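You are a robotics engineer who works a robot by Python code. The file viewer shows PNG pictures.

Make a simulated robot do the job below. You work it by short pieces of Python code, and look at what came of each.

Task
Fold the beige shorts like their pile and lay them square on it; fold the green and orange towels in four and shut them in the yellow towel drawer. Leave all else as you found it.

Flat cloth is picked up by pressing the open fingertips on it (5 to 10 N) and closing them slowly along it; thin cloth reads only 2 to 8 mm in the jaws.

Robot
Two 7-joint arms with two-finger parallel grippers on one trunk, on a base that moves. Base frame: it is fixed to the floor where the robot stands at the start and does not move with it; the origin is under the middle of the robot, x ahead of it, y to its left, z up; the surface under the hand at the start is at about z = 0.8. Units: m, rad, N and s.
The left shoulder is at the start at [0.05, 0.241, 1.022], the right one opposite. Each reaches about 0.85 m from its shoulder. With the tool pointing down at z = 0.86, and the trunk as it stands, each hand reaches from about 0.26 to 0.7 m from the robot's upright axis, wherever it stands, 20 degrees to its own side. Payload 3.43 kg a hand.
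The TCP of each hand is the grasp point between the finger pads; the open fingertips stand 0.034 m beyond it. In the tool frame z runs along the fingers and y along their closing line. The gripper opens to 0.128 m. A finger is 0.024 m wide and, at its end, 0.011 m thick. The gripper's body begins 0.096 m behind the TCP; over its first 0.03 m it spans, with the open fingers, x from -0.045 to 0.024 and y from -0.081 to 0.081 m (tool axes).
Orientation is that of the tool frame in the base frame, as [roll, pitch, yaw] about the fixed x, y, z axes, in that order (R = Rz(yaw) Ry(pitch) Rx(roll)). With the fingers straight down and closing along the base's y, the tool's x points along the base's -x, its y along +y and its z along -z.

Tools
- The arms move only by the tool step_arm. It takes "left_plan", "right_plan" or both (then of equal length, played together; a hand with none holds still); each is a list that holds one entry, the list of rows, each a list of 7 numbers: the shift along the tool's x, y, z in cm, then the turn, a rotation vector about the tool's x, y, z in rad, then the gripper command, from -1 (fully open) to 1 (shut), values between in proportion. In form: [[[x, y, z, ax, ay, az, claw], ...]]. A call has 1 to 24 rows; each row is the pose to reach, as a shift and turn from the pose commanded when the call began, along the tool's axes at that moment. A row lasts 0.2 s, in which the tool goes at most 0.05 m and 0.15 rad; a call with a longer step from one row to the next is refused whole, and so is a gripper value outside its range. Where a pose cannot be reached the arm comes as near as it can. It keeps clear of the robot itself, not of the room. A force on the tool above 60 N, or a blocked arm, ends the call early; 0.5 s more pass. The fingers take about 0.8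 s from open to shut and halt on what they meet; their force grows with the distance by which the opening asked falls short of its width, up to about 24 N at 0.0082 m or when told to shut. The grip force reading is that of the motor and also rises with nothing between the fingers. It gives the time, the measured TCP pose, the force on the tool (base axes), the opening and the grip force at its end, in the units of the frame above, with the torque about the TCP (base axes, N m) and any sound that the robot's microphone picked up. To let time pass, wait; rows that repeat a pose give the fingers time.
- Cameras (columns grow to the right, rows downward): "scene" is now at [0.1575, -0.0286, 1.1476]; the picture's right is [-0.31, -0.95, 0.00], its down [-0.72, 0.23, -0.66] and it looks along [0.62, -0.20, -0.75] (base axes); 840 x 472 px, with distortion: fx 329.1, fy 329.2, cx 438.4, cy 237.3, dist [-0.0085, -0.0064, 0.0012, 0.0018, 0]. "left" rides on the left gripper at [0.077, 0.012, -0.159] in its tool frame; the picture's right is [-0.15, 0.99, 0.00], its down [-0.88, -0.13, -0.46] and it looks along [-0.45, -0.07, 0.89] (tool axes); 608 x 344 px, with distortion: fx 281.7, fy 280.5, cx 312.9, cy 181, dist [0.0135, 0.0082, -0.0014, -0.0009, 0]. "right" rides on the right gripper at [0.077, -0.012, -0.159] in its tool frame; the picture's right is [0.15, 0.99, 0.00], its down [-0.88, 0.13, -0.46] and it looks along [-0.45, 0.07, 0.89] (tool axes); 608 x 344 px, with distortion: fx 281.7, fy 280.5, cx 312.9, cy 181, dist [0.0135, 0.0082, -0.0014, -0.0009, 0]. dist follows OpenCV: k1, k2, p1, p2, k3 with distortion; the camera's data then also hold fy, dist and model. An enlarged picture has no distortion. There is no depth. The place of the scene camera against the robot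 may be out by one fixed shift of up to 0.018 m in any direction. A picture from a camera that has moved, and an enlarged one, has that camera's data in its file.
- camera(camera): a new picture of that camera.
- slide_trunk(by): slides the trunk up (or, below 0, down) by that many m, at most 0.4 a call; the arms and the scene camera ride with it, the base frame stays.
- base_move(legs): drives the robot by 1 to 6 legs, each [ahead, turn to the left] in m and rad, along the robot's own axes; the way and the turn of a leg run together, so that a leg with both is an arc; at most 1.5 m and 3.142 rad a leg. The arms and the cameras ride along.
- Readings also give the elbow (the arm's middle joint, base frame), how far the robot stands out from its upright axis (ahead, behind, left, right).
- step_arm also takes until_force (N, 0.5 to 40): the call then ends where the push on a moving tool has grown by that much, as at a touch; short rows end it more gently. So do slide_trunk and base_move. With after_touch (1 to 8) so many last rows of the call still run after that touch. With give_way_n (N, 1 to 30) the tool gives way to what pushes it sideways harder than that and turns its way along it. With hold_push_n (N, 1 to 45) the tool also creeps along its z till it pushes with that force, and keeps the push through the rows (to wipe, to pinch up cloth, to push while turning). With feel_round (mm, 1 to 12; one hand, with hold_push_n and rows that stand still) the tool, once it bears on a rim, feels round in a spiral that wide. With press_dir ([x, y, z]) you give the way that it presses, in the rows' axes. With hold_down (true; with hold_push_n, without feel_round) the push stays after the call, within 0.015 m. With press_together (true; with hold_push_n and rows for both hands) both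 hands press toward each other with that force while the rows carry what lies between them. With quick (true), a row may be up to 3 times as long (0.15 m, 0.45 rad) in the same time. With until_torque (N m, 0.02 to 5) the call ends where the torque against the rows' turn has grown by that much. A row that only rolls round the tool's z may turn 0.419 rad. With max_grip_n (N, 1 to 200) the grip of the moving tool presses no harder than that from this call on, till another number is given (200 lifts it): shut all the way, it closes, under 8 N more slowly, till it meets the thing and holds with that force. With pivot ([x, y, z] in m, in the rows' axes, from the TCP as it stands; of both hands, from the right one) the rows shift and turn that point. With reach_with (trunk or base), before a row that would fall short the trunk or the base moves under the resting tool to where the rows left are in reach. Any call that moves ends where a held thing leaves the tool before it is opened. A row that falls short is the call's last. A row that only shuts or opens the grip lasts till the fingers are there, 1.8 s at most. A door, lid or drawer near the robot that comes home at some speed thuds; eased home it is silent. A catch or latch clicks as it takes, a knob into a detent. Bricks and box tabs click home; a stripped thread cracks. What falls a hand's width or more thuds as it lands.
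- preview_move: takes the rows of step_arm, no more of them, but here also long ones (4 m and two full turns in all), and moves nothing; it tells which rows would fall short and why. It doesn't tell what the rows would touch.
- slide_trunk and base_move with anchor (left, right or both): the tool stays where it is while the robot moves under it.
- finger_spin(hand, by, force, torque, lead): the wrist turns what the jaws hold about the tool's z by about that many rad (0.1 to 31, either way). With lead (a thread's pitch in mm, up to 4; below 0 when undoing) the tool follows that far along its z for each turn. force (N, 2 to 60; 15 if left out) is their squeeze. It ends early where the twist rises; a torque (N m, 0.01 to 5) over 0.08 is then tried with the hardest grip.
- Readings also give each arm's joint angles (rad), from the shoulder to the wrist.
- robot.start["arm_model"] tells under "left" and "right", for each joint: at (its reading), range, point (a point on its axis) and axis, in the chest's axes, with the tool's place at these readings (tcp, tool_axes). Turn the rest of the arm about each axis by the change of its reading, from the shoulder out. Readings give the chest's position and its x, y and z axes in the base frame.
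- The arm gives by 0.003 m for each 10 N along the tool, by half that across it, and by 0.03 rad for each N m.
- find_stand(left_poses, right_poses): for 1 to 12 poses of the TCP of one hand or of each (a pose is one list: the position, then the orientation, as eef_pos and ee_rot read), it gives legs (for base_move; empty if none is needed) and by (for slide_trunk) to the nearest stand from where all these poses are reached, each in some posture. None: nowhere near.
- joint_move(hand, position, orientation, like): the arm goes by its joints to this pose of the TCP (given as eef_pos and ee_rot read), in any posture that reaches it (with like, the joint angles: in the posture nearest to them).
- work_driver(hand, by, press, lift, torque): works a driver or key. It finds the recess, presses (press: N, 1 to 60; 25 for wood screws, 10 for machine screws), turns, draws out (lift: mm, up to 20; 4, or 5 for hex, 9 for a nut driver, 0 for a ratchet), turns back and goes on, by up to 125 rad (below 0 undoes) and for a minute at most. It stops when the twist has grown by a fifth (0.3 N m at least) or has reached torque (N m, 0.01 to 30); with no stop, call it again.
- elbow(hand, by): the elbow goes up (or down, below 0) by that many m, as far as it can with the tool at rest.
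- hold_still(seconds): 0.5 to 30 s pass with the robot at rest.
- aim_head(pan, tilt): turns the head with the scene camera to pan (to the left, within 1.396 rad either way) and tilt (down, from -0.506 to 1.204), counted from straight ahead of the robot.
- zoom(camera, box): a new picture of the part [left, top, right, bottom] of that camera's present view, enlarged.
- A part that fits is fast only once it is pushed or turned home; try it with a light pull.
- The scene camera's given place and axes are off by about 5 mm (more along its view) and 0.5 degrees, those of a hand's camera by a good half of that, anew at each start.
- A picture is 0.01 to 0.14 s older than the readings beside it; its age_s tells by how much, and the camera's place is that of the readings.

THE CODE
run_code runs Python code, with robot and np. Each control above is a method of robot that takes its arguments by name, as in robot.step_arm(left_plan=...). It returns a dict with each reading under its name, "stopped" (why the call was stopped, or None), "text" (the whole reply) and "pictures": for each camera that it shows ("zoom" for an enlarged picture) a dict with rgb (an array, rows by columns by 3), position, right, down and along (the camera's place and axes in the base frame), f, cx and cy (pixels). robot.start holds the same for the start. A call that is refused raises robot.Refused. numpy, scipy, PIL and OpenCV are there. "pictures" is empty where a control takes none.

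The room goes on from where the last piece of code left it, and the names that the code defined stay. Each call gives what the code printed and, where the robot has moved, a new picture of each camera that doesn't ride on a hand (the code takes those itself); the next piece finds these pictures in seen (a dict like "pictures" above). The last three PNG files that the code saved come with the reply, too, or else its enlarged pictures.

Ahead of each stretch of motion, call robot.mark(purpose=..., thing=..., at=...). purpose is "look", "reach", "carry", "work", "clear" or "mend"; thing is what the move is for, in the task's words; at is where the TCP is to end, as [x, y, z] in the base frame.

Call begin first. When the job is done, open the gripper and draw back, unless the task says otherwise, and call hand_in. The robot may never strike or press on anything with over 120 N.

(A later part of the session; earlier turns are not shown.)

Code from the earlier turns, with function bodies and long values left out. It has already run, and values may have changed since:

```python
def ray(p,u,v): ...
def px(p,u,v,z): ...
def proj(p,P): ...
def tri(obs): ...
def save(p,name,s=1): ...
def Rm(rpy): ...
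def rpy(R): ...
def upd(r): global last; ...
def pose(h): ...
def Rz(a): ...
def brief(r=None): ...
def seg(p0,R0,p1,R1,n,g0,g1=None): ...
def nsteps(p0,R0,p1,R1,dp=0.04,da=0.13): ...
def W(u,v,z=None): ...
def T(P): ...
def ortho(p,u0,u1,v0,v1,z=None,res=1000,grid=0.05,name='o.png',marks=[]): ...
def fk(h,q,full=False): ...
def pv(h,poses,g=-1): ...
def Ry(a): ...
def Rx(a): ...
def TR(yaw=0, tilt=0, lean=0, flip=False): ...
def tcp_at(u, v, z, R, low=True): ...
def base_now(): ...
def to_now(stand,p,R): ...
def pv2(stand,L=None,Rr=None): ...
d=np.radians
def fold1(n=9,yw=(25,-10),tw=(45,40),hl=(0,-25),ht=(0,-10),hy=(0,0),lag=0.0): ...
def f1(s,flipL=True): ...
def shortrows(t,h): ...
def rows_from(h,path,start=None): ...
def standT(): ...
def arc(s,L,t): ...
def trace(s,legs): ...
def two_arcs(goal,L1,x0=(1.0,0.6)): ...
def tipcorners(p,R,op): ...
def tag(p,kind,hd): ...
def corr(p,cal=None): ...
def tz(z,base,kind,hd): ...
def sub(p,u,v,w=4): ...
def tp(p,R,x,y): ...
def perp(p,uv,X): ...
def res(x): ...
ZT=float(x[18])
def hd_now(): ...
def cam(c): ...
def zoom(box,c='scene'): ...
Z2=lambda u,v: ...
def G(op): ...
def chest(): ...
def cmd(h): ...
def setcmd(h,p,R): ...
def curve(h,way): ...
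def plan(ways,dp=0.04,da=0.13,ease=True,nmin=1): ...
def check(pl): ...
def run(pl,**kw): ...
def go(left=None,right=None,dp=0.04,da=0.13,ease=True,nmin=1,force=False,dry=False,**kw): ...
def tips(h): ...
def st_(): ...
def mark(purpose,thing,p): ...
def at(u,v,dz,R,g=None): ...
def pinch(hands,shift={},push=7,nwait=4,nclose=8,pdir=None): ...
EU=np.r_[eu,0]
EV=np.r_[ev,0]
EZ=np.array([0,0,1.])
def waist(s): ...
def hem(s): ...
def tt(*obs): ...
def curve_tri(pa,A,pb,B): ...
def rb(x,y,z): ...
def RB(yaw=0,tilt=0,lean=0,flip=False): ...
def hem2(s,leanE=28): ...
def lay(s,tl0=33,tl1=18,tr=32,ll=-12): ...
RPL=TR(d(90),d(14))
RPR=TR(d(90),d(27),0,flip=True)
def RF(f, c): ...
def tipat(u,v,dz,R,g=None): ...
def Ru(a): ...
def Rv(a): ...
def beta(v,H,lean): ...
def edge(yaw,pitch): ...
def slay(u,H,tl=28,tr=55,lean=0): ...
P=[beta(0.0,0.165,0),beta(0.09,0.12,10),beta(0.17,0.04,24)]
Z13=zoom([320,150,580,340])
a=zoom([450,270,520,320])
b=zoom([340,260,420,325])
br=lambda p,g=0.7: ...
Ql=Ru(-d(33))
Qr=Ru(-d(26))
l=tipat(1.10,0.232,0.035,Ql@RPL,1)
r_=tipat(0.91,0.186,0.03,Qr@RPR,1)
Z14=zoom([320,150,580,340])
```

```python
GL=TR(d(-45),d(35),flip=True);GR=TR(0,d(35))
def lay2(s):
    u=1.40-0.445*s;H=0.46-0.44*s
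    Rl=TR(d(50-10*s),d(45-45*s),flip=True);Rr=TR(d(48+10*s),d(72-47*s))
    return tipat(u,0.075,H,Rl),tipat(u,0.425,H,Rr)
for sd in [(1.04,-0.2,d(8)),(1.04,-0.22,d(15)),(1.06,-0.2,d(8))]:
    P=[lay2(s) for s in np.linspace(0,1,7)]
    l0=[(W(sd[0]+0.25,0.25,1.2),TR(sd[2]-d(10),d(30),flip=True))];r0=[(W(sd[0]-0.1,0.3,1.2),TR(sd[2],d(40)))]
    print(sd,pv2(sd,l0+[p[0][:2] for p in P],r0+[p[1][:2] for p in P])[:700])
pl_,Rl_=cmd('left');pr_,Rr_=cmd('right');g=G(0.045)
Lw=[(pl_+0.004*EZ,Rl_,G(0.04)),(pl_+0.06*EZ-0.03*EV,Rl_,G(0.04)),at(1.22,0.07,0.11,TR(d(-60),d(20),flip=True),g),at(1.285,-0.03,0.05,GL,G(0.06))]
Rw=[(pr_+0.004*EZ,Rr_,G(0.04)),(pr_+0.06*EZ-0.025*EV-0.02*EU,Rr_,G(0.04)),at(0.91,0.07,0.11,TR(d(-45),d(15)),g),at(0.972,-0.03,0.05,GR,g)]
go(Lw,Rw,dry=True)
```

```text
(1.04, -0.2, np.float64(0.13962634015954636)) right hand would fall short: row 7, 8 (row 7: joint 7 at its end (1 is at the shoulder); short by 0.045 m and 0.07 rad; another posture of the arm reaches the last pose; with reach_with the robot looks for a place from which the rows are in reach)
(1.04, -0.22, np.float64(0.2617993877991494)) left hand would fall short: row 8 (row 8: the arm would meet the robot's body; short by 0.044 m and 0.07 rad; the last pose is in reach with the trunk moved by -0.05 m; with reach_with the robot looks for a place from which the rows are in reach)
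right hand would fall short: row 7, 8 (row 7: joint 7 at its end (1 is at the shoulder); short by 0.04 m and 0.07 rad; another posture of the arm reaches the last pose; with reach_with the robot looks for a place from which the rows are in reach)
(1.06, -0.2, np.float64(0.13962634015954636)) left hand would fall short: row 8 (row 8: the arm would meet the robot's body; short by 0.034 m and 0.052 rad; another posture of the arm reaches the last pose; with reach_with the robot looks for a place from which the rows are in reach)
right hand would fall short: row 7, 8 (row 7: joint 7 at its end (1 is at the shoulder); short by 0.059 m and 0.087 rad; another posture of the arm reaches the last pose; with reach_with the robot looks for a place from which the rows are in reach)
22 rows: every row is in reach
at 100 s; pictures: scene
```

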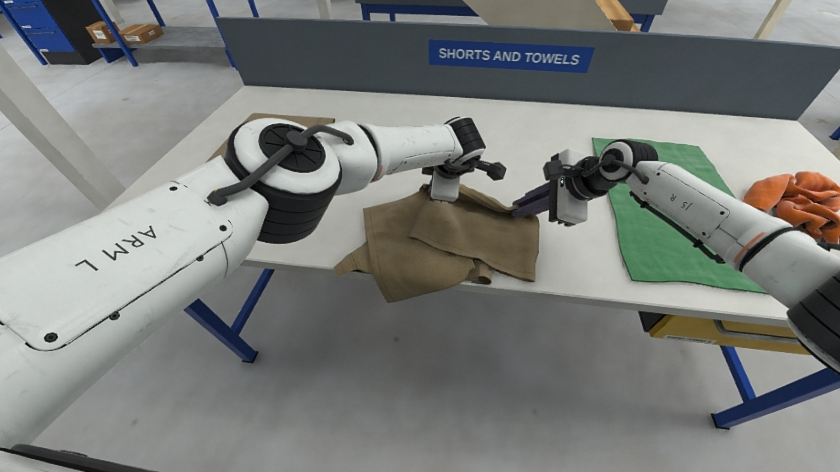

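```python
GR=TR(0,d(35),flip=True)
def lay2(s):
    u=1.40-0.445*s;H=0.46-0.44*s
    Rl=TR(d(50-10*s),d(45-45*s),flip=True);Rr=TR(d(48+22*s),d(72-42*s),flip=True)
    return tipat(u,0.075,H,Rl),tipat(u,0.425,H,Rr)
for sd in [(1.03,-0.2,d(8))]:
    P=[lay2(s) for s in np.linspace(0,1,7)]
    l0=[(W(sd[0]+0.25,0.25,1.2),TR(sd[2]-d(10),d(30),flip=True))];r0=[(W(sd[0]-0.1,0.3,1.2),TR(sd[2],d(40),flip=True))]
    print(sd,pv2(sd,l0+[p[0][:2] for p in P],r0+[p[1][:2] for p in P])[:700])
Rw=[(pr_+0.004*EZ,Rr_,G(0.04)),(pr_+0.06*EZ-0.025*EV-0.02*EU,Rr_,G(0.04)),at(0.91,0.07,0.11,TR(d(35),d(20),flip=True),g),at(0.972,-0.02,0.05,GR,g)]
mark('clear','beige shorts',Lw[1][0])
go(Lw[:2],Rw[:2],dp=0.025)
mark('mend','beige shorts',Lw[-1][0])
go(Lw[2:],Rw[2:]);st_()
L15=cam('left');R15=cam('right');Z15=zoom([320,200,520,320])
save(L15,'l.png',1.5);save(R15,'r.png',1.5);save(br(Z15,0.85),'z.png',1.5)
```

```text
(1.03, -0.2, np.float64(0.13962634015954636)) every row is in reach
t 108.4 stand [ 0.9971 -0.5074 -0.0186] chest z 1.2231
  left tip [ 1.2843 -0.0305  0.849 ] F [0.3, -3.6, 0.1] open 0.0603 ff 0.0 q [1.518, 1.33, -2.004, 1.923, -1.607, 0.52, -0.244]
  right tip [ 0.9718 -0.0204  0.8495] F [-1.1, 2.6, 0.7] open 0.0457 ff 0.1 q [1.007, 0.326, -1.466, 1.881, -2.716, 1.588, 1.461]
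at 108 s; pictures: scene, l.png, r.png, z.png
```

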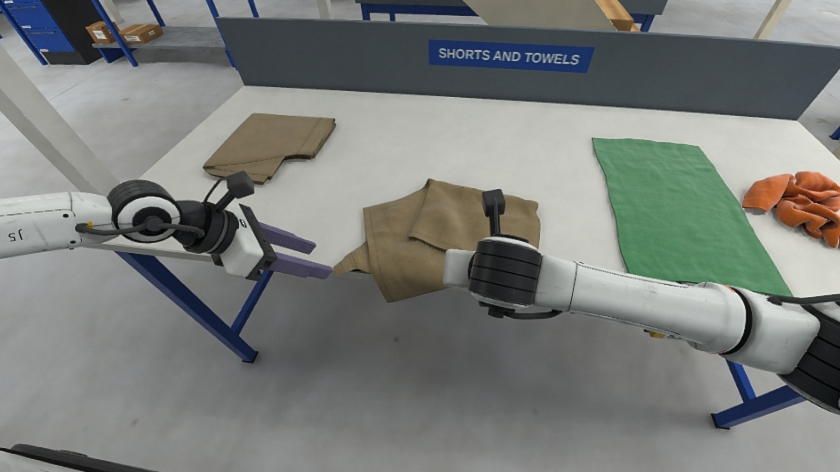

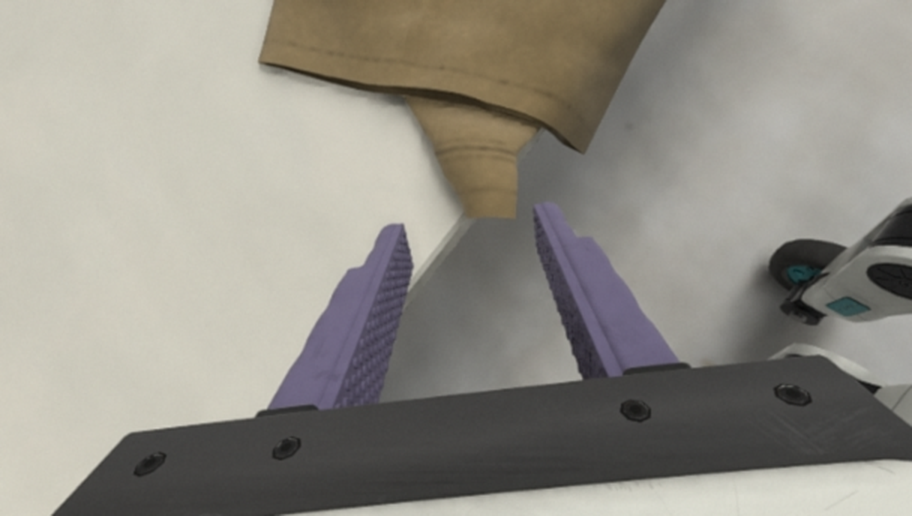

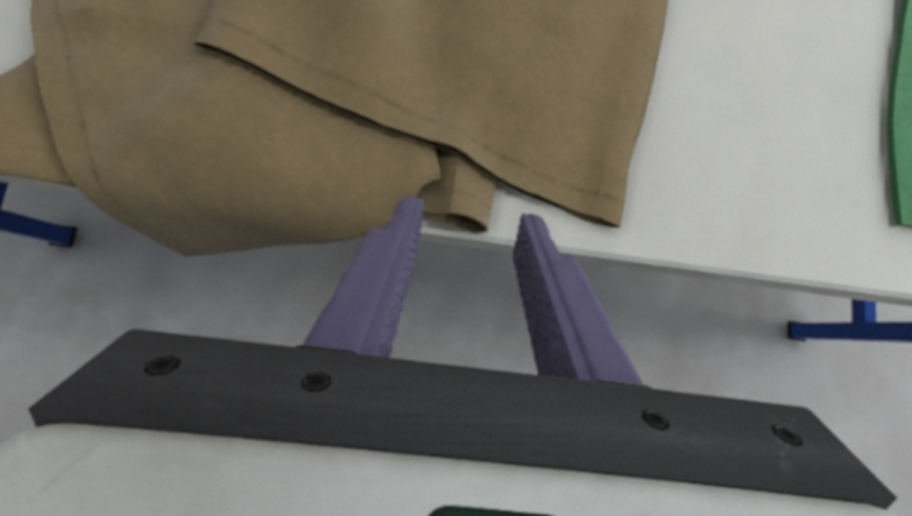

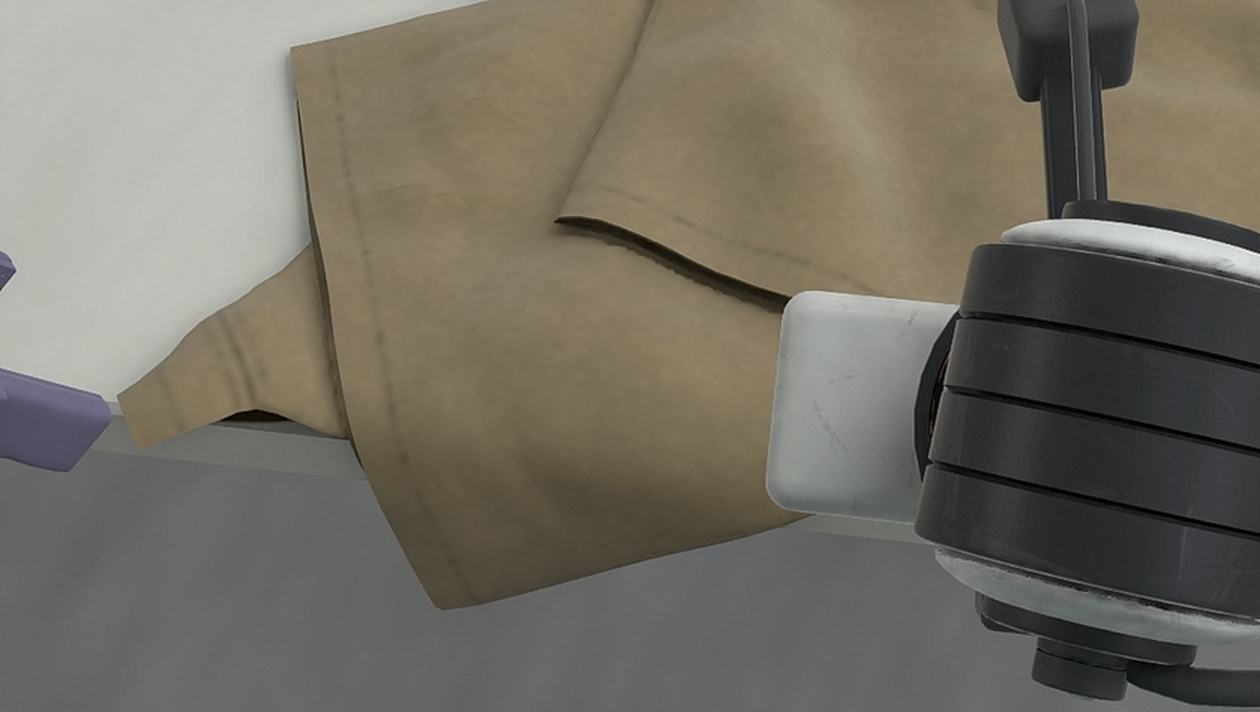

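```python
k=1.5
a=tt((L15,467/k,216/k),(Z15,118/k,396/k));b=tt((L15,516/k,218/k),(Z15,143/k,449/k));c=tt((L15,517/k,153/k),(Z15,255/k,408/k));e=tt((L15,438/k,153/k),(Z15,213/k,317/k))
tt((R15,487/k,228/k),(Z14,786/k,494/k));tt((R15,440/k,177/k),(Z14,723/k,443/k));tt((R15,620/k,225/k),(Z14,946/k,492/k));tt((R15,196/k,44/k),(Z15,555/k,221/k))
a=zoom([250,80,370,180],'right');save(br(a,0.85),'a.png',1.3);ZR15=a
ortho(a,0.9,1.06,-0.04,0.1,z=ZT+0.012,res=5000,grid=0.01,name='o.png')
save(br(zoom([250,40,400,160],'left'),0.85),'b.png',1.3)
```

```text
[ 1.267  -0.0097  0.0249] [0.0007 0.0007]
[ 1.2511 -0.032   0.0281] [0.0007 0.0007]
[ 1.2206 -0.01    0.0268] [0.0004 0.0004]
[1.247  0.0276 0.0235] [0.0011 0.0011]
[0.9606 0.0013 0.0147] [0.0024 0.0024]
[0.993  0.0301 0.0115] [0.0035 0.0035]
[0.8813 0.0128 0.0169] [0.0021 0.0021]
[1.1423 0.0897 0.0122] [0.0026 0.0026]
at 108 s; pictures: a.png, o.png, b.png
```

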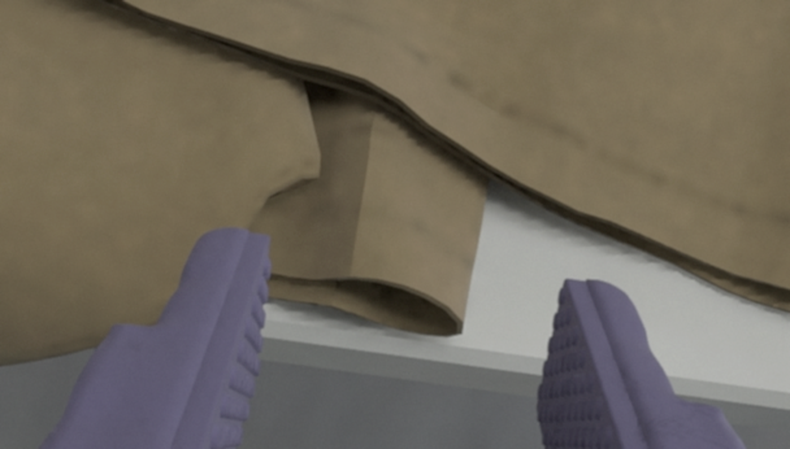

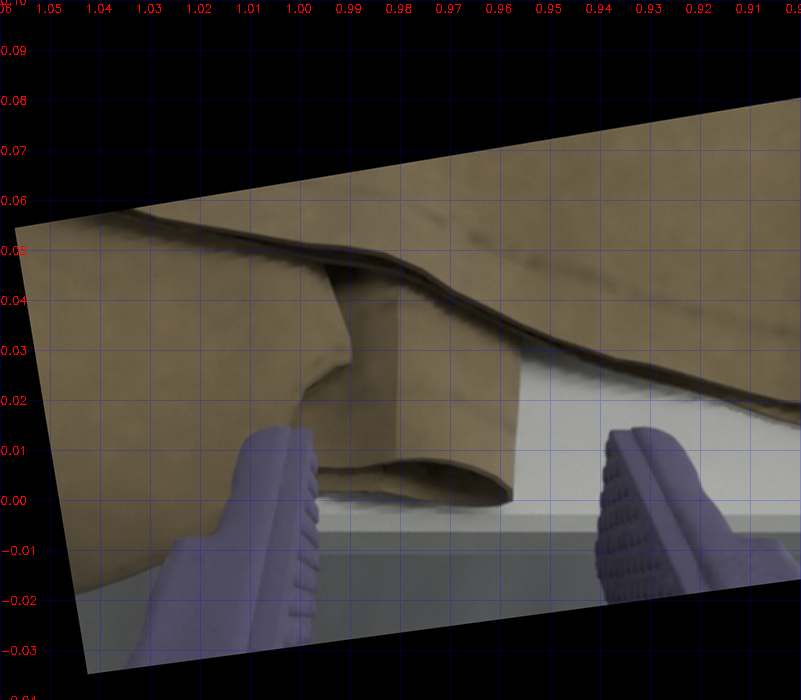

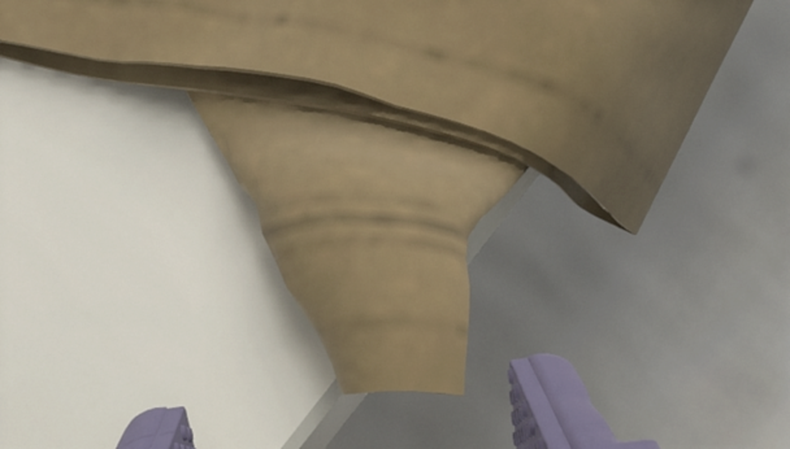

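```python
GL=TR(d(-42),d(35),flip=True)
mark('mend','beige shorts',at(1.247,-0.007,0.005,GL)[0])
go([at(1.255,-0.016,0.022,GL,G(0.062)),at(1.247,-0.007,0.005,GL,G(0.062))],[at(0.971,-0.002,0.025,GR,G(0.037)),at(0.971,0.006,0.008,GR,G(0.037))],dp=0.015)
go(left=[at(1.247,-0.007,0.005,GL,1.0)],nmin=5,ease=False)
pinch(['right'],{'right':0.008*EU},push=6,nwait=4,nclose=5,pdir=[0,0,-1]);st_()
save(cam('left'),'l.png',1.5);save(cam('right'),'r.png',1.5)
```

```text
t 115.4 stand [ 0.9971 -0.5074 -0.0186] chest z 1.2236
  left tip [ 1.2468 -0.008   0.8045] F [0.7, -2.6, 0.0] open 0.0049 ff 23.9 q [1.436, 1.136, -2.049, 1.836, -1.899, 0.401, 0.131]
  right tip [0.979  0.0064 0.8016] F [-1.4, 1.6, 5.6] open 0.0041 ff 21.2 q [0.96, 0.278, -1.501, 1.686, -2.775, 1.436, 1.436]
at 115 s; pictures: scene, l.png, r.png
```

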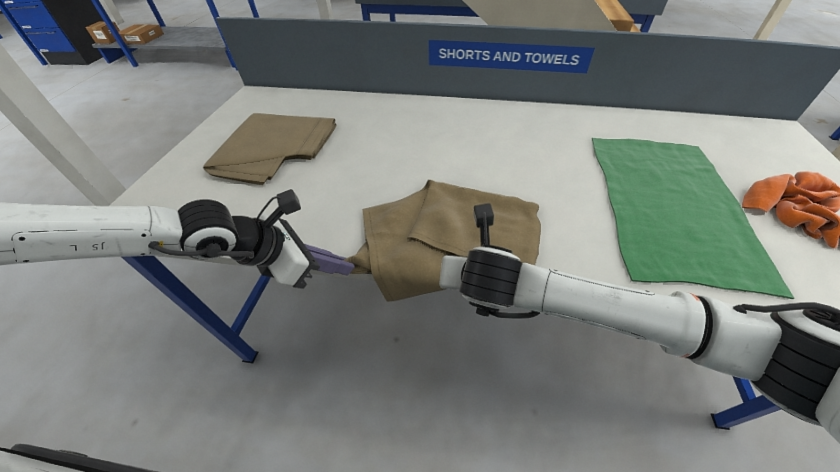

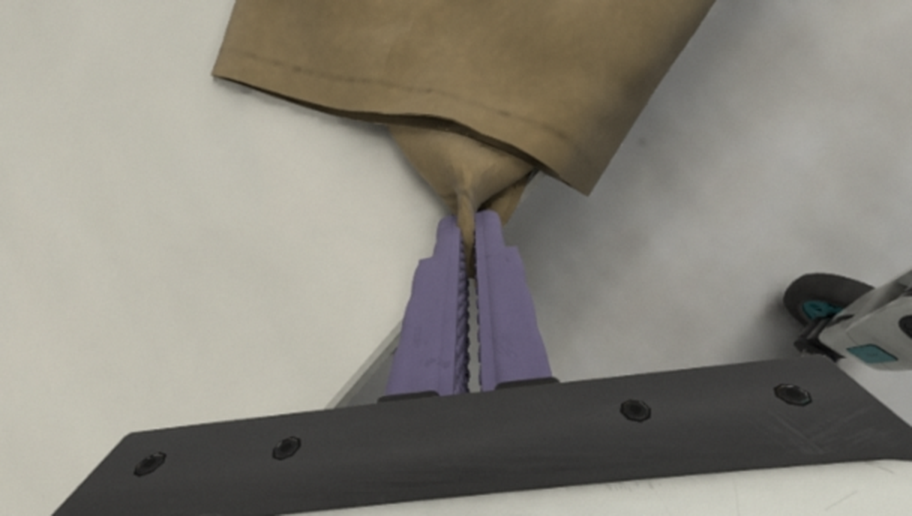

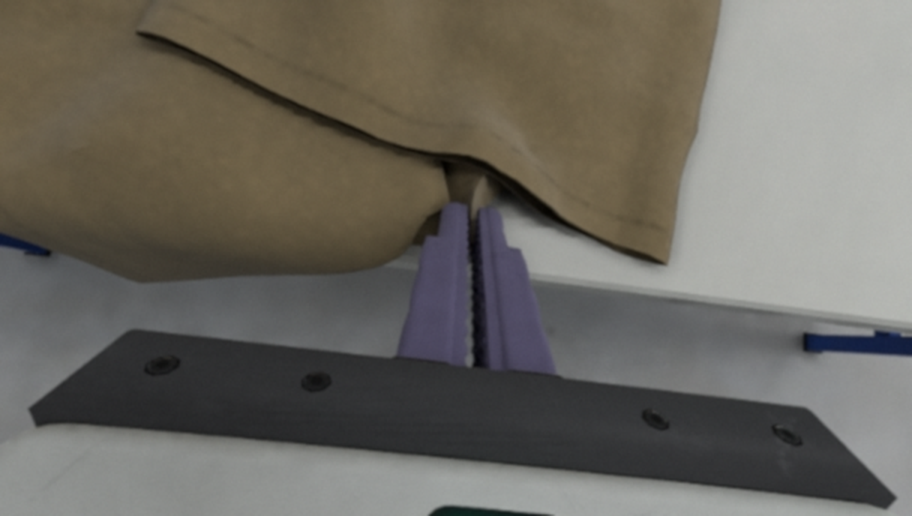

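```python
Rl=TR(d(-15),d(45),flip=True);Rr=TR(d(10),d(45),flip=True)
mark('mend','beige shorts',tipat(1.265,0.1,0.51,Rl)[0])
go([tipat(1.245,0.0,0.06,GL,1),tipat(1.255,0.08,0.3,TR(d(-25),d(40),flip=True),1),tipat(1.26,0.10,0.51,Rl,1)],
   [tipat(0.979,0.015,0.06,GR,1),tipat(0.97,0.08,0.3,TR(d(5),d(40),flip=True),1),tipat(0.965,0.10,0.51,Rr,1)],dp=0.03);st_()
save(cam('left'),'l.png',1.5);save(cam('right'),'r.png',1.5)
```

```text
t 119.3 stand [ 0.9971 -0.5074 -0.0186] chest z 1.2237
  left tip [1.2621 0.0921 1.3004] F [-0.6, -3.7, -2.3] open 0.0049 ff 24.5 q [2.243, 0.918, -1.613, 1.543, -1.484, 1.344, 0.429]
  right tip [0.9618 0.0933 1.2967] F [-0.9, 3.3, -1.1] open 0.0041 ff 21.6 q [1.829, 0.208, -0.995, 1.388, -2.093, 1.761, 0.827]
at 120 s; pictures: scene, l.png, r.png
```

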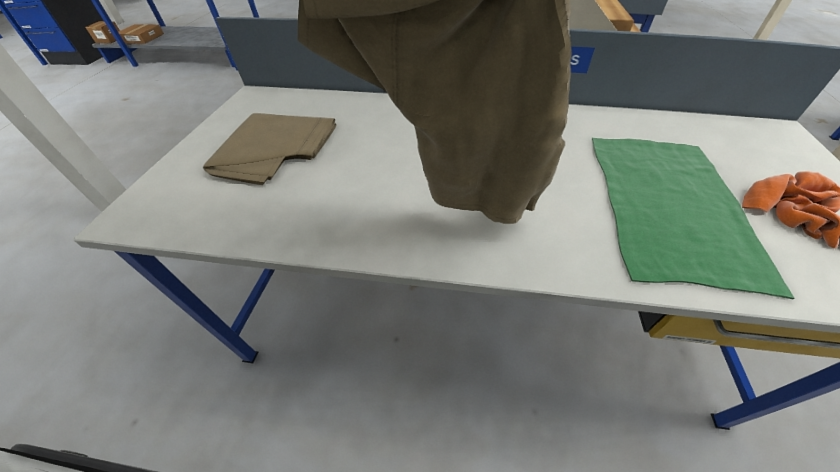

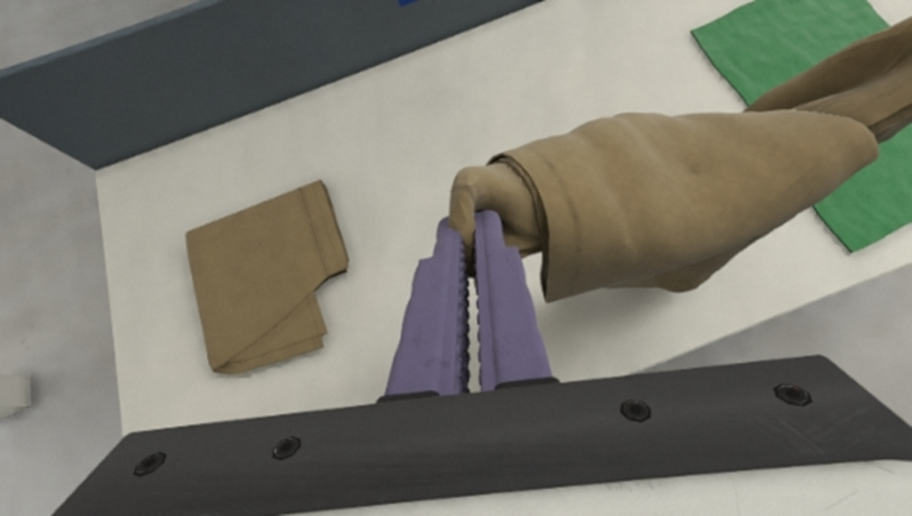

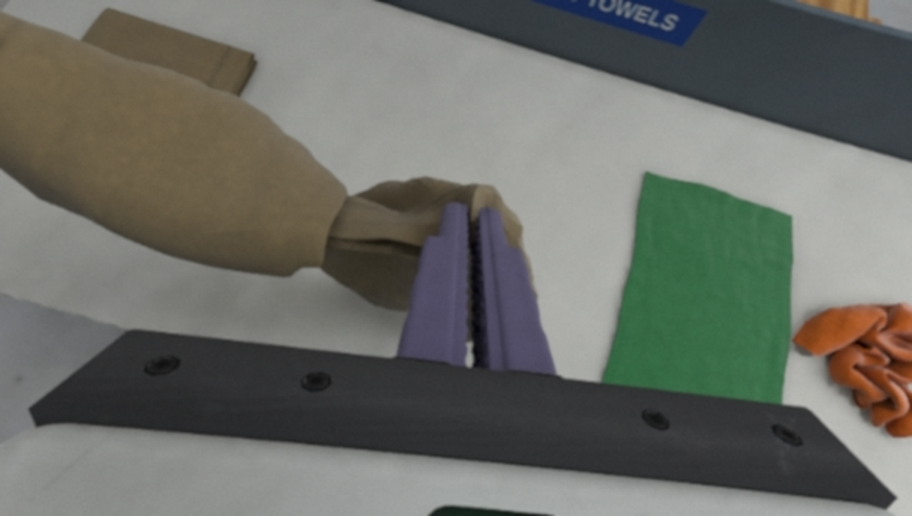

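```python
Rl2=TR(d(-35),d(55),flip=True);Rr2=TR(d(35),d(60),flip=True)
mark('mend','beige shorts',tipat(1.16,0.1,0.65,Rl2)[0])
go([tipat(1.235,0.1,0.60,TR(d(-25),d(50),flip=True),1),tipat(1.16,0.10,0.655,Rl2,1)],
   [tipat(1.01,0.09,0.43,TR(d(22),d(52),flip=True),1),tipat(1.115,0.085,0.365,Rr2,1)],dp=0.035);st_()
save(cam('left'),'l.png',1.5);save(cam('right'),'r.png',1.5)
```

```text
t 121.4 stand [ 0.9971 -0.5074 -0.0186] chest z 1.2247
  left tip [1.1633 0.0941 1.4433] F [0.0, -3.4, -2.6] open 0.0049 ff 24.3 q [2.299, 0.649, -1.429, 1.136, -1.265, 1.358, 0.059]
  right tip [1.1114 0.0813 1.1542] F [-1.3, 4.4, 0.6] open 0.004 ff 21.1 q [1.421, 0.213, -1.168, 1.738, -2.431, 1.223, 0.834]
at 122 s; pictures: scene, l.png, r.png
```

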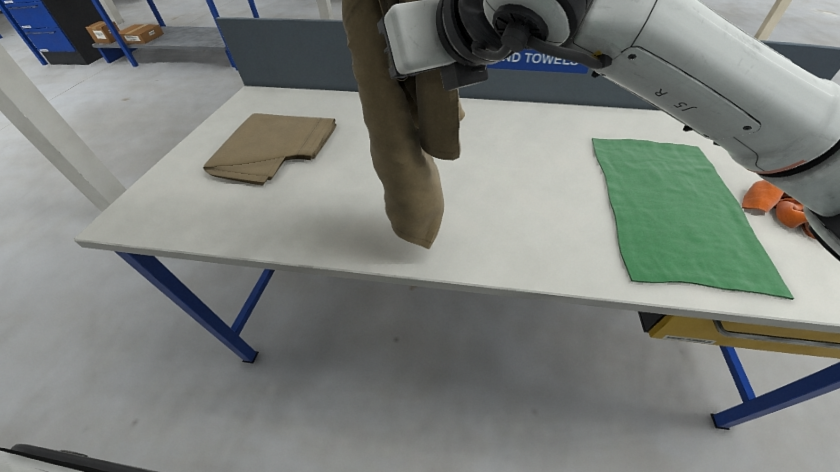

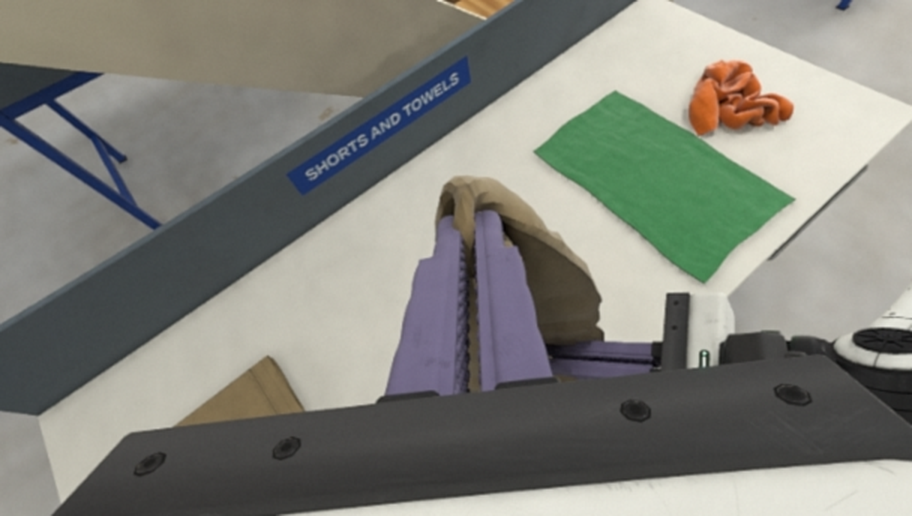

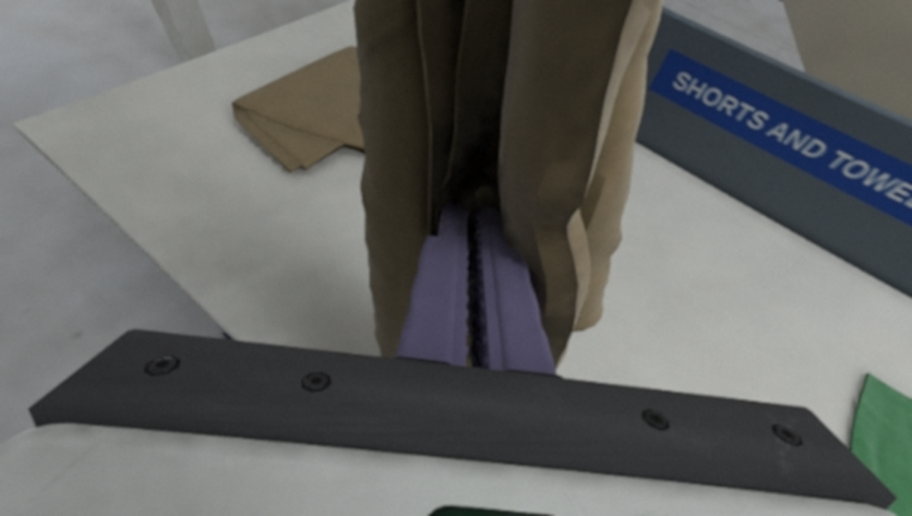

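```python
Rl=TR(d(-5),d(45),flip=True);Rr=TR(d(10),d(42),flip=True)
mark('mend','beige shorts',tipat(1.26,0.14,0.52,Rl)[0])
go([tipat(1.20,0.15,0.63,TR(d(-28),d(53),flip=True),1),tipat(1.245,0.16,0.57,TR(d(-15),d(48),flip=True),1),tipat(1.26,0.13,0.52,Rl,1)],
   [tipat(1.11,0.02,0.385,TR(d(30),d(50),flip=True),1),tipat(1.03,0.02,0.45,TR(d(18),d(44),flip=True),1),tipat(0.972,0.06,0.52,Rr,1)],dp=0.025);st_()
save(cam('left'),'l.png',1.5);save(cam('right'),'r.png',1.5)
```

```text
t 124.4 stand [ 0.9971 -0.5074 -0.0186] chest z 1.2241
  left tip [1.2608 0.1217 1.3101] F [-0.7, -2.8, -0.4] open 0.0049 ff 23.8 q [2.276, 0.792, -1.689, 1.438, -1.562, 1.349, 0.593]
  right tip [0.9697 0.0511 1.3107] F [-0.5, 3.2, -1.4] open 0.004 ff 21.1 q [1.972, 0.241, -1.114, 1.442, -1.895, 1.77, 0.937]
at 125 s; pictures: scene, l.png, r.png
```

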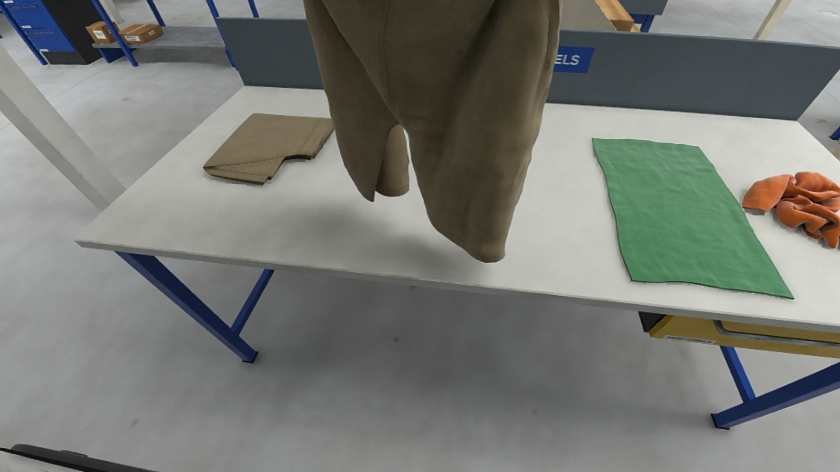

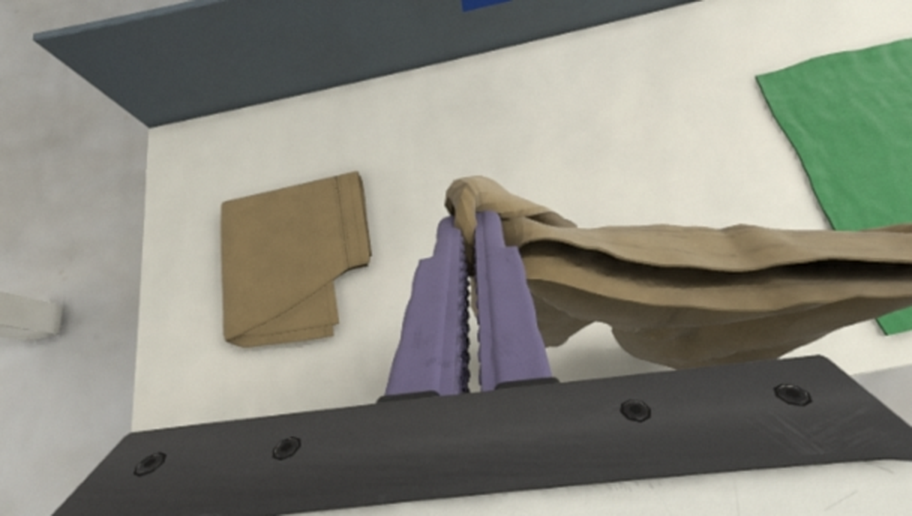

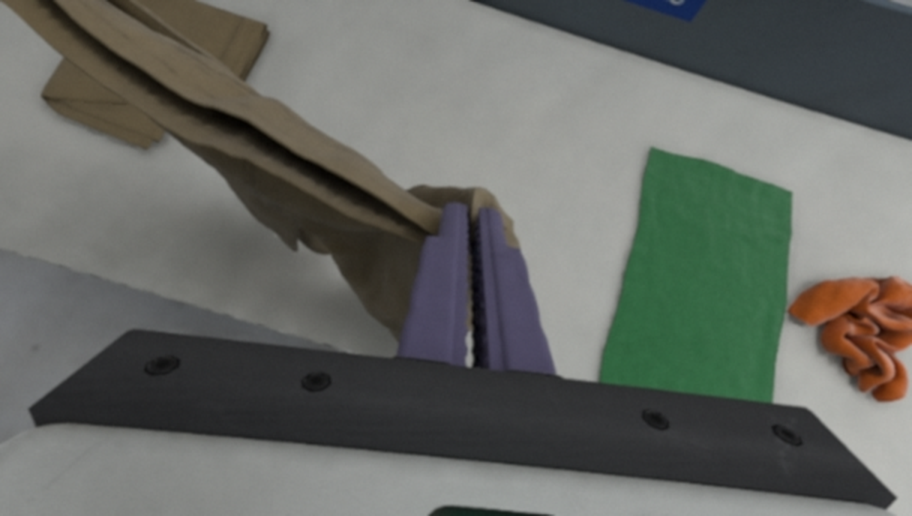

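```python
goal=(0.955,-0.205,d(8))
legs=two_arcs(goal,0.15,(-0.4,0.17));print(legs)
def lay2(s,u0=1.30,u1=0.865):
    u=u0+(u1-u0)*s;H=0.47-0.45*s
    Rl=TR(d(62-17*s),d(45-42*s),flip=True);Rr=TR(d(45+20*s),d(68-40*s),flip=True)
    return tipat(u,0.10,H,Rl,1),tipat(u,0.398,H,Rr,1)
P=[lay2(s) for s in np.linspace(0,1,7)]
l0=[(W(goal[0]+0.3,0.3,1.3),TR(goal[2],d(45),flip=True))];r0=[(W(goal[0]+0.05,0.35,1.3),TR(goal[2],d(45),flip=True))]
t=pv2(goal,l0+[p[0][:2] for p in P],r0+[p[1][:2] for p in P]);print(t[:700])
if 'every row' in t:
    mark('mend','beige shorts',P[0][0][0])
    r=upd(robot.base_move(legs=legs));print(r['stopped']);st_()
```

```text
[[0.15, -0.32038844151832235], [0.15768051712929962, 0.47865461409908205]]
left hand would fall short: row 8 (row 8: the arm would meet the robot's body; short by 0.021 m and 0.035 rad; another posture of the arm reaches the last pose; with reach_with the robot looks for a place from which the rows are in reach)
at 128 s; pictures: scene
```

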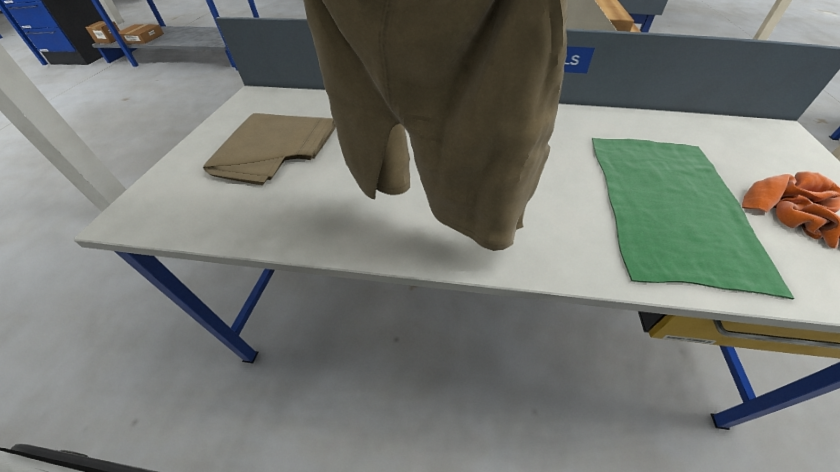

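```python
goal=(0.925,-0.205,d(6))
legs=two_arcs(goal,0.15,(-0.4,0.17));print(legs)
t=pv2(goal,l0+[p[0][:2] for p in P],r0+[p[1][:2] for p in P]);print(t[:700])
if 'every row' in t:
    mark('mend','beige shorts',P[0][0][0])
    r=upd(robot.base_move(legs=legs));print(r['stopped']);st_()
```

```text
[[0.15, -0.495417793719223], [0.16516059669820646, 0.6187773812600961]]
right hand would fall short: row 2 (row 2: the arm would meet the robot's body; short by 0.02 m and 0.052 rad; another posture of the arm reaches the last pose; with reach_with the robot looks for a place from which the rows are in reach)
at 131 s; pictures: scene
```

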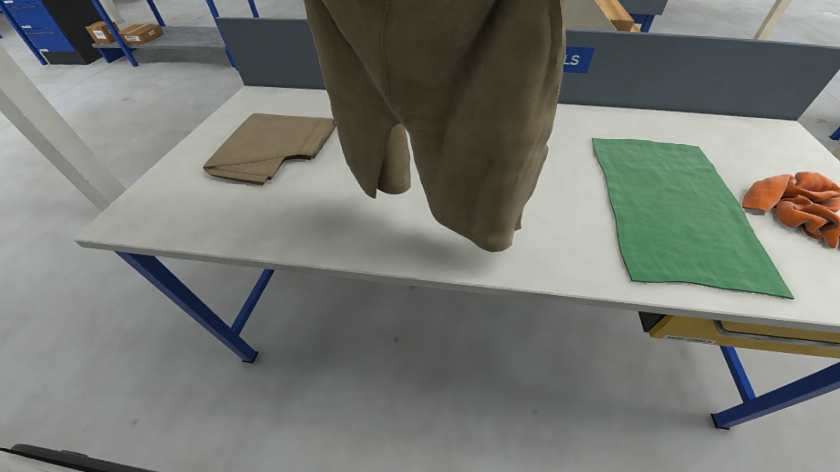

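```python
mark('mend','beige shorts',P[0][0][0])
r=upd(robot.base_move(legs=legs));print(r['stopped']);st_()
def lay2(s,u0=1.295,u1=0.87):
    u=u0+(u1-u0)*s;H=0.47-0.45*s
    Rl=TR(d(62-17*s),d(45-45*s),flip=True);Rr=TR(d(58+7*s),d(76-48*s),flip=True)
    return tipat(u,0.10,H,Rl,1),tipat(u,0.398,H,Rr,1)
P=[lay2(s) for s in np.linspace(0,1,7)]
go([tipat(1.30,0.25,0.52,TR(d(35),d(45),flip=True),1)]+[p[0] for p in P],[tipat(1.07,0.41,0.52,TR(d(35),d(60),flip=True),1)]+[p[1] for p in P],dry=True)
```

```text
None
t 134.6 stand [ 0.9331 -0.2064  0.1194] chest z 1.2241
  left tip [1.2723 0.3824 1.3101] F [-0.1, -3.1, -1.6] open 0.0049 ff 24.0 q [2.276, 0.784, -1.688, 1.431, -1.564, 1.36, 0.599]
  right tip [0.9747 0.351  1.3103] F [-2.0, 3.4, -0.6] open 0.004 ff 20.2 q [1.97, 0.241, -1.112, 1.436, -1.892, 1.77, 0.935]
34 rows: every row is in reach
at 135 s; pictures: scene
```

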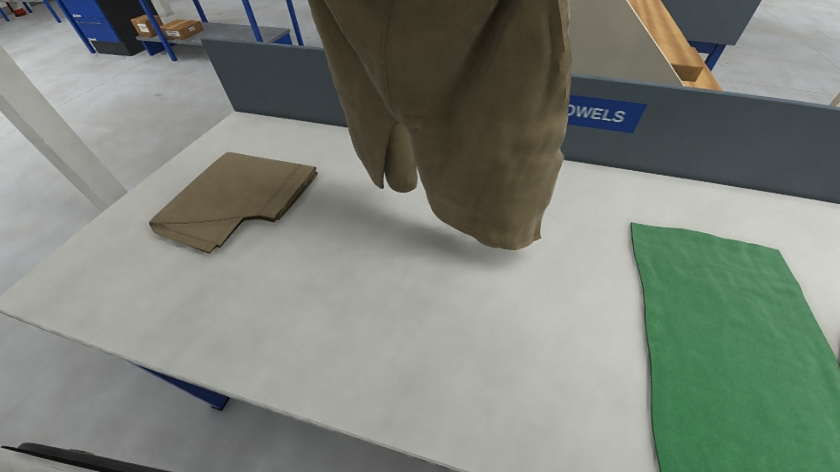

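```python
Lw=[];Rw=[]
for s in (0.33,0.66,1.0):
    a=d(-6+96*s);c=np.array([1.123,0.367])*(1-s)+np.array([1.29,0.249])*s;e=0.1485*np.array([np.cos(a),-np.sin(a)])
    Lw.append(tipat(*(c+e),0.52-0.02*s,TR(d(3+62*s),d(45),flip=True),1));Rw.append(tipat(*(c-e),0.52-0.02*s,TR(d(18+40*s),d(42+34*s),flip=True),1))
mark('mend','beige shorts',Lw[-1][0])
go(Lw,Rw,dp=0.025,da=0.09);st_()
save(cam('left'),'l.png',1.5);save(cam('right'),'r.png',1.5)
```

```text
t 138.3 stand [ 0.933  -0.2062  0.1194] chest z 1.2237
  left tip [1.2823 0.0963 1.2908] F [-0.7, -0.3, 1.4] open 0.0047 ff 23.8 q [2.902, 0.703, -2.025, 2.087, -1.208, 2.012, 2.007]
  right tip [1.2868 0.3961 1.2875] F [-2.7, 4.8, -2.4] open 0.004 ff 21.1 q [1.655, -0.175, -1.159, 1.005, -2.149, 0.682, 0.41]
at 139 s; pictures: scene, l.png, r.png
```

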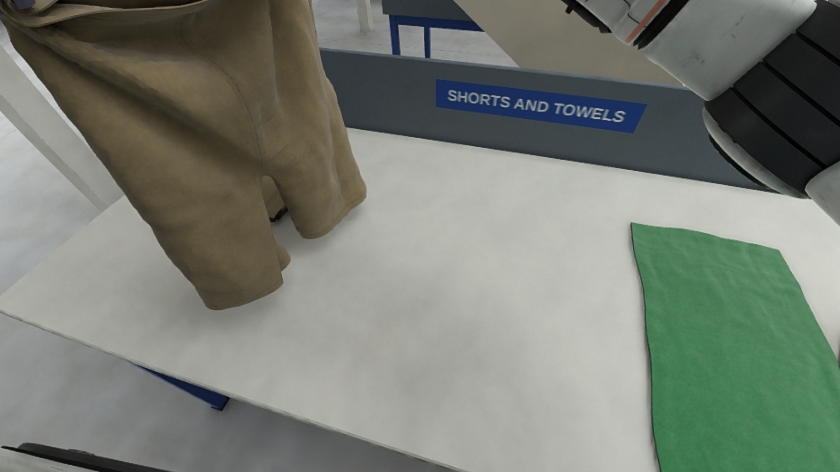

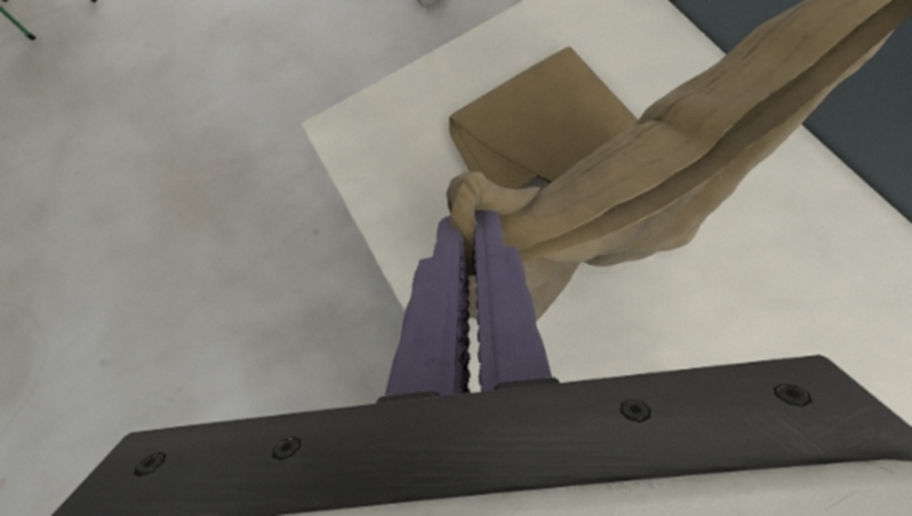

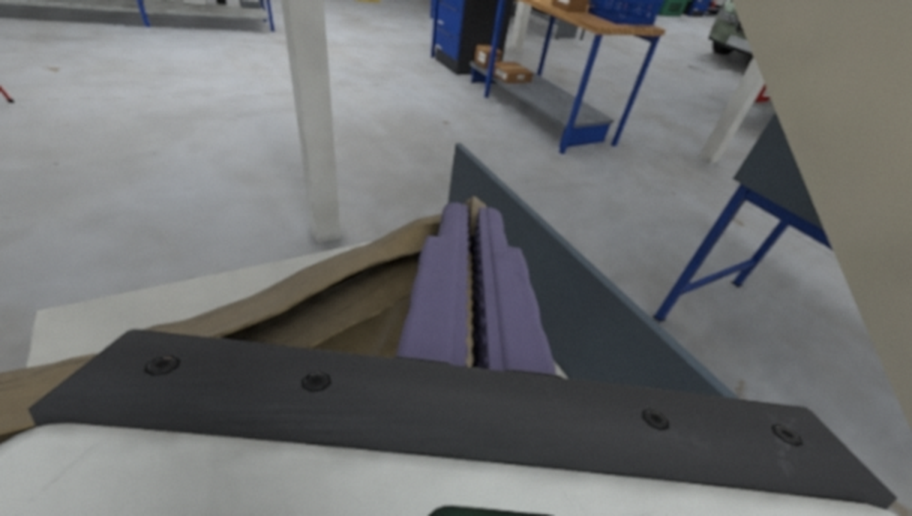

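```python
P=[lay2(s,1.28,0.87) for s in np.linspace(0,1,7)]
mark('mend','beige shorts',P[-1][0][0])
go([p[0] for p in P],[p[1] for p in P],dp=0.025);st_()
save(cam('left'),'l.png',1.5);save(cam('right'),'r.png',1.5)
```

```text
t 145.4 stand [ 0.933  -0.2062  0.1194] chest z 1.2244
  left tip [0.8692 0.1004 0.8195] F [-0.6, -1.1, 2.0] open 0.0047 ff 24.3 q [1.672, -0.225, -2.091, 1.667, -1.517, 1.025, 2.524]
  right tip [0.8598 0.3932 0.8144] F [-1.5, 1.1, 0.1] open 0.0038 ff 20.7 q [1.145, 0.648, -1.422, 1.335, -1.684, 0.927, -0.398]
at 146 s; pictures: scene, l.png, r.png
```

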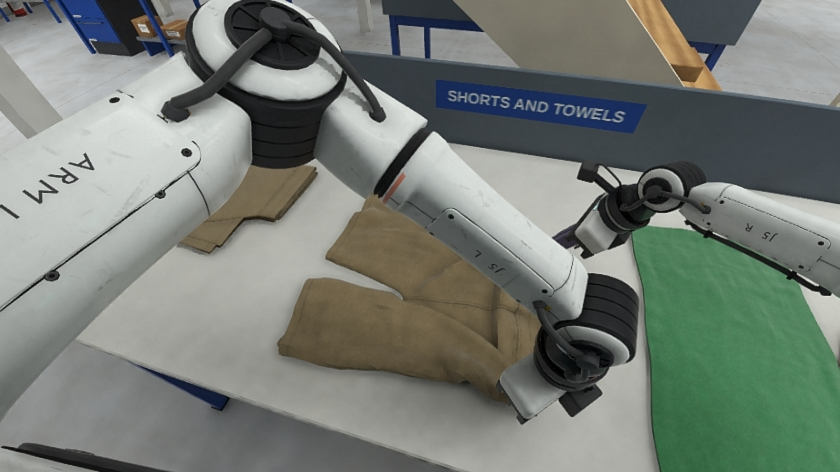

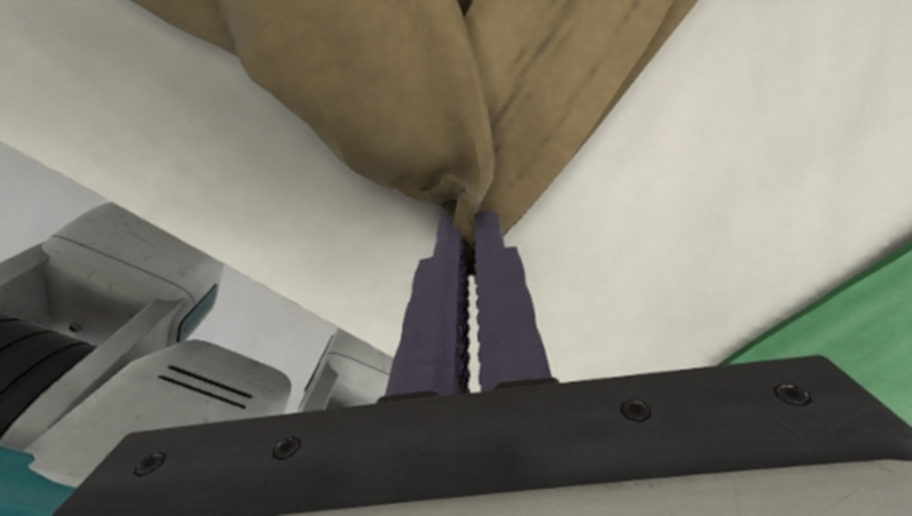

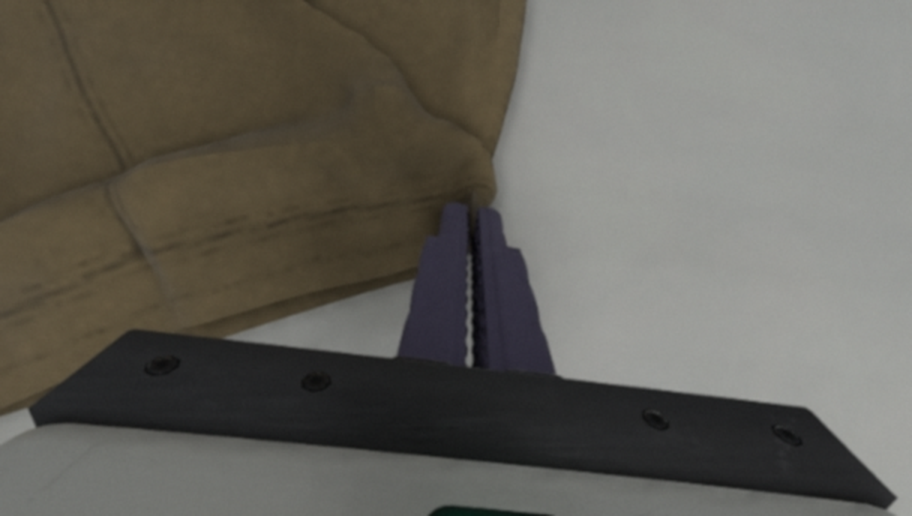

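```python
pl_,Rl_=cmd('left')
mark('clear','beige shorts',tipat(1.36,0.06,0.17,TR(d(0),0,flip=True))[0])
go(left=[(pl_+0.003*EZ-0.012*EV,Rl_,G(0.05)),(pl_+0.06*EZ-0.02*EV,Rl_,G(0.05)),tipat(1.15,0.06,0.15,TR(d(15),0,flip=True)),tipat(1.38,0.04,0.17,TR(d(-20),0,flip=True))]);st_()
S16=cam('scene');Z16=zoom([250,170,610,430]);L16=cam('left')
save(L16,'l.png',1.5);save(br(Z16,0.85),'z.png',1.5);ortho(Z16,0.78,1.45,-0.08,0.62,z=ZT+0.008,res=1400,name='o.png')
```

```text
t 150.9 stand [ 0.9331 -0.2063  0.1194] chest z 1.2247
  left tip [1.3802 0.0395 0.9689] F [-0.6, -2.2, 0.4] open 0.0502 ff 0.0 q [2.231, 1.731, -2.119, 2.229, -1.58, 1.714, 0.061]
  right tip [0.8602 0.3934 0.8151] F [-0.9, 1.0, -0.4] open 0.0038 ff 21.0 q [1.147, 0.648, -1.422, 1.335, -1.686, 0.925, -0.396]
at 151 s; pictures: scene, l.png, z.png, o.png
```

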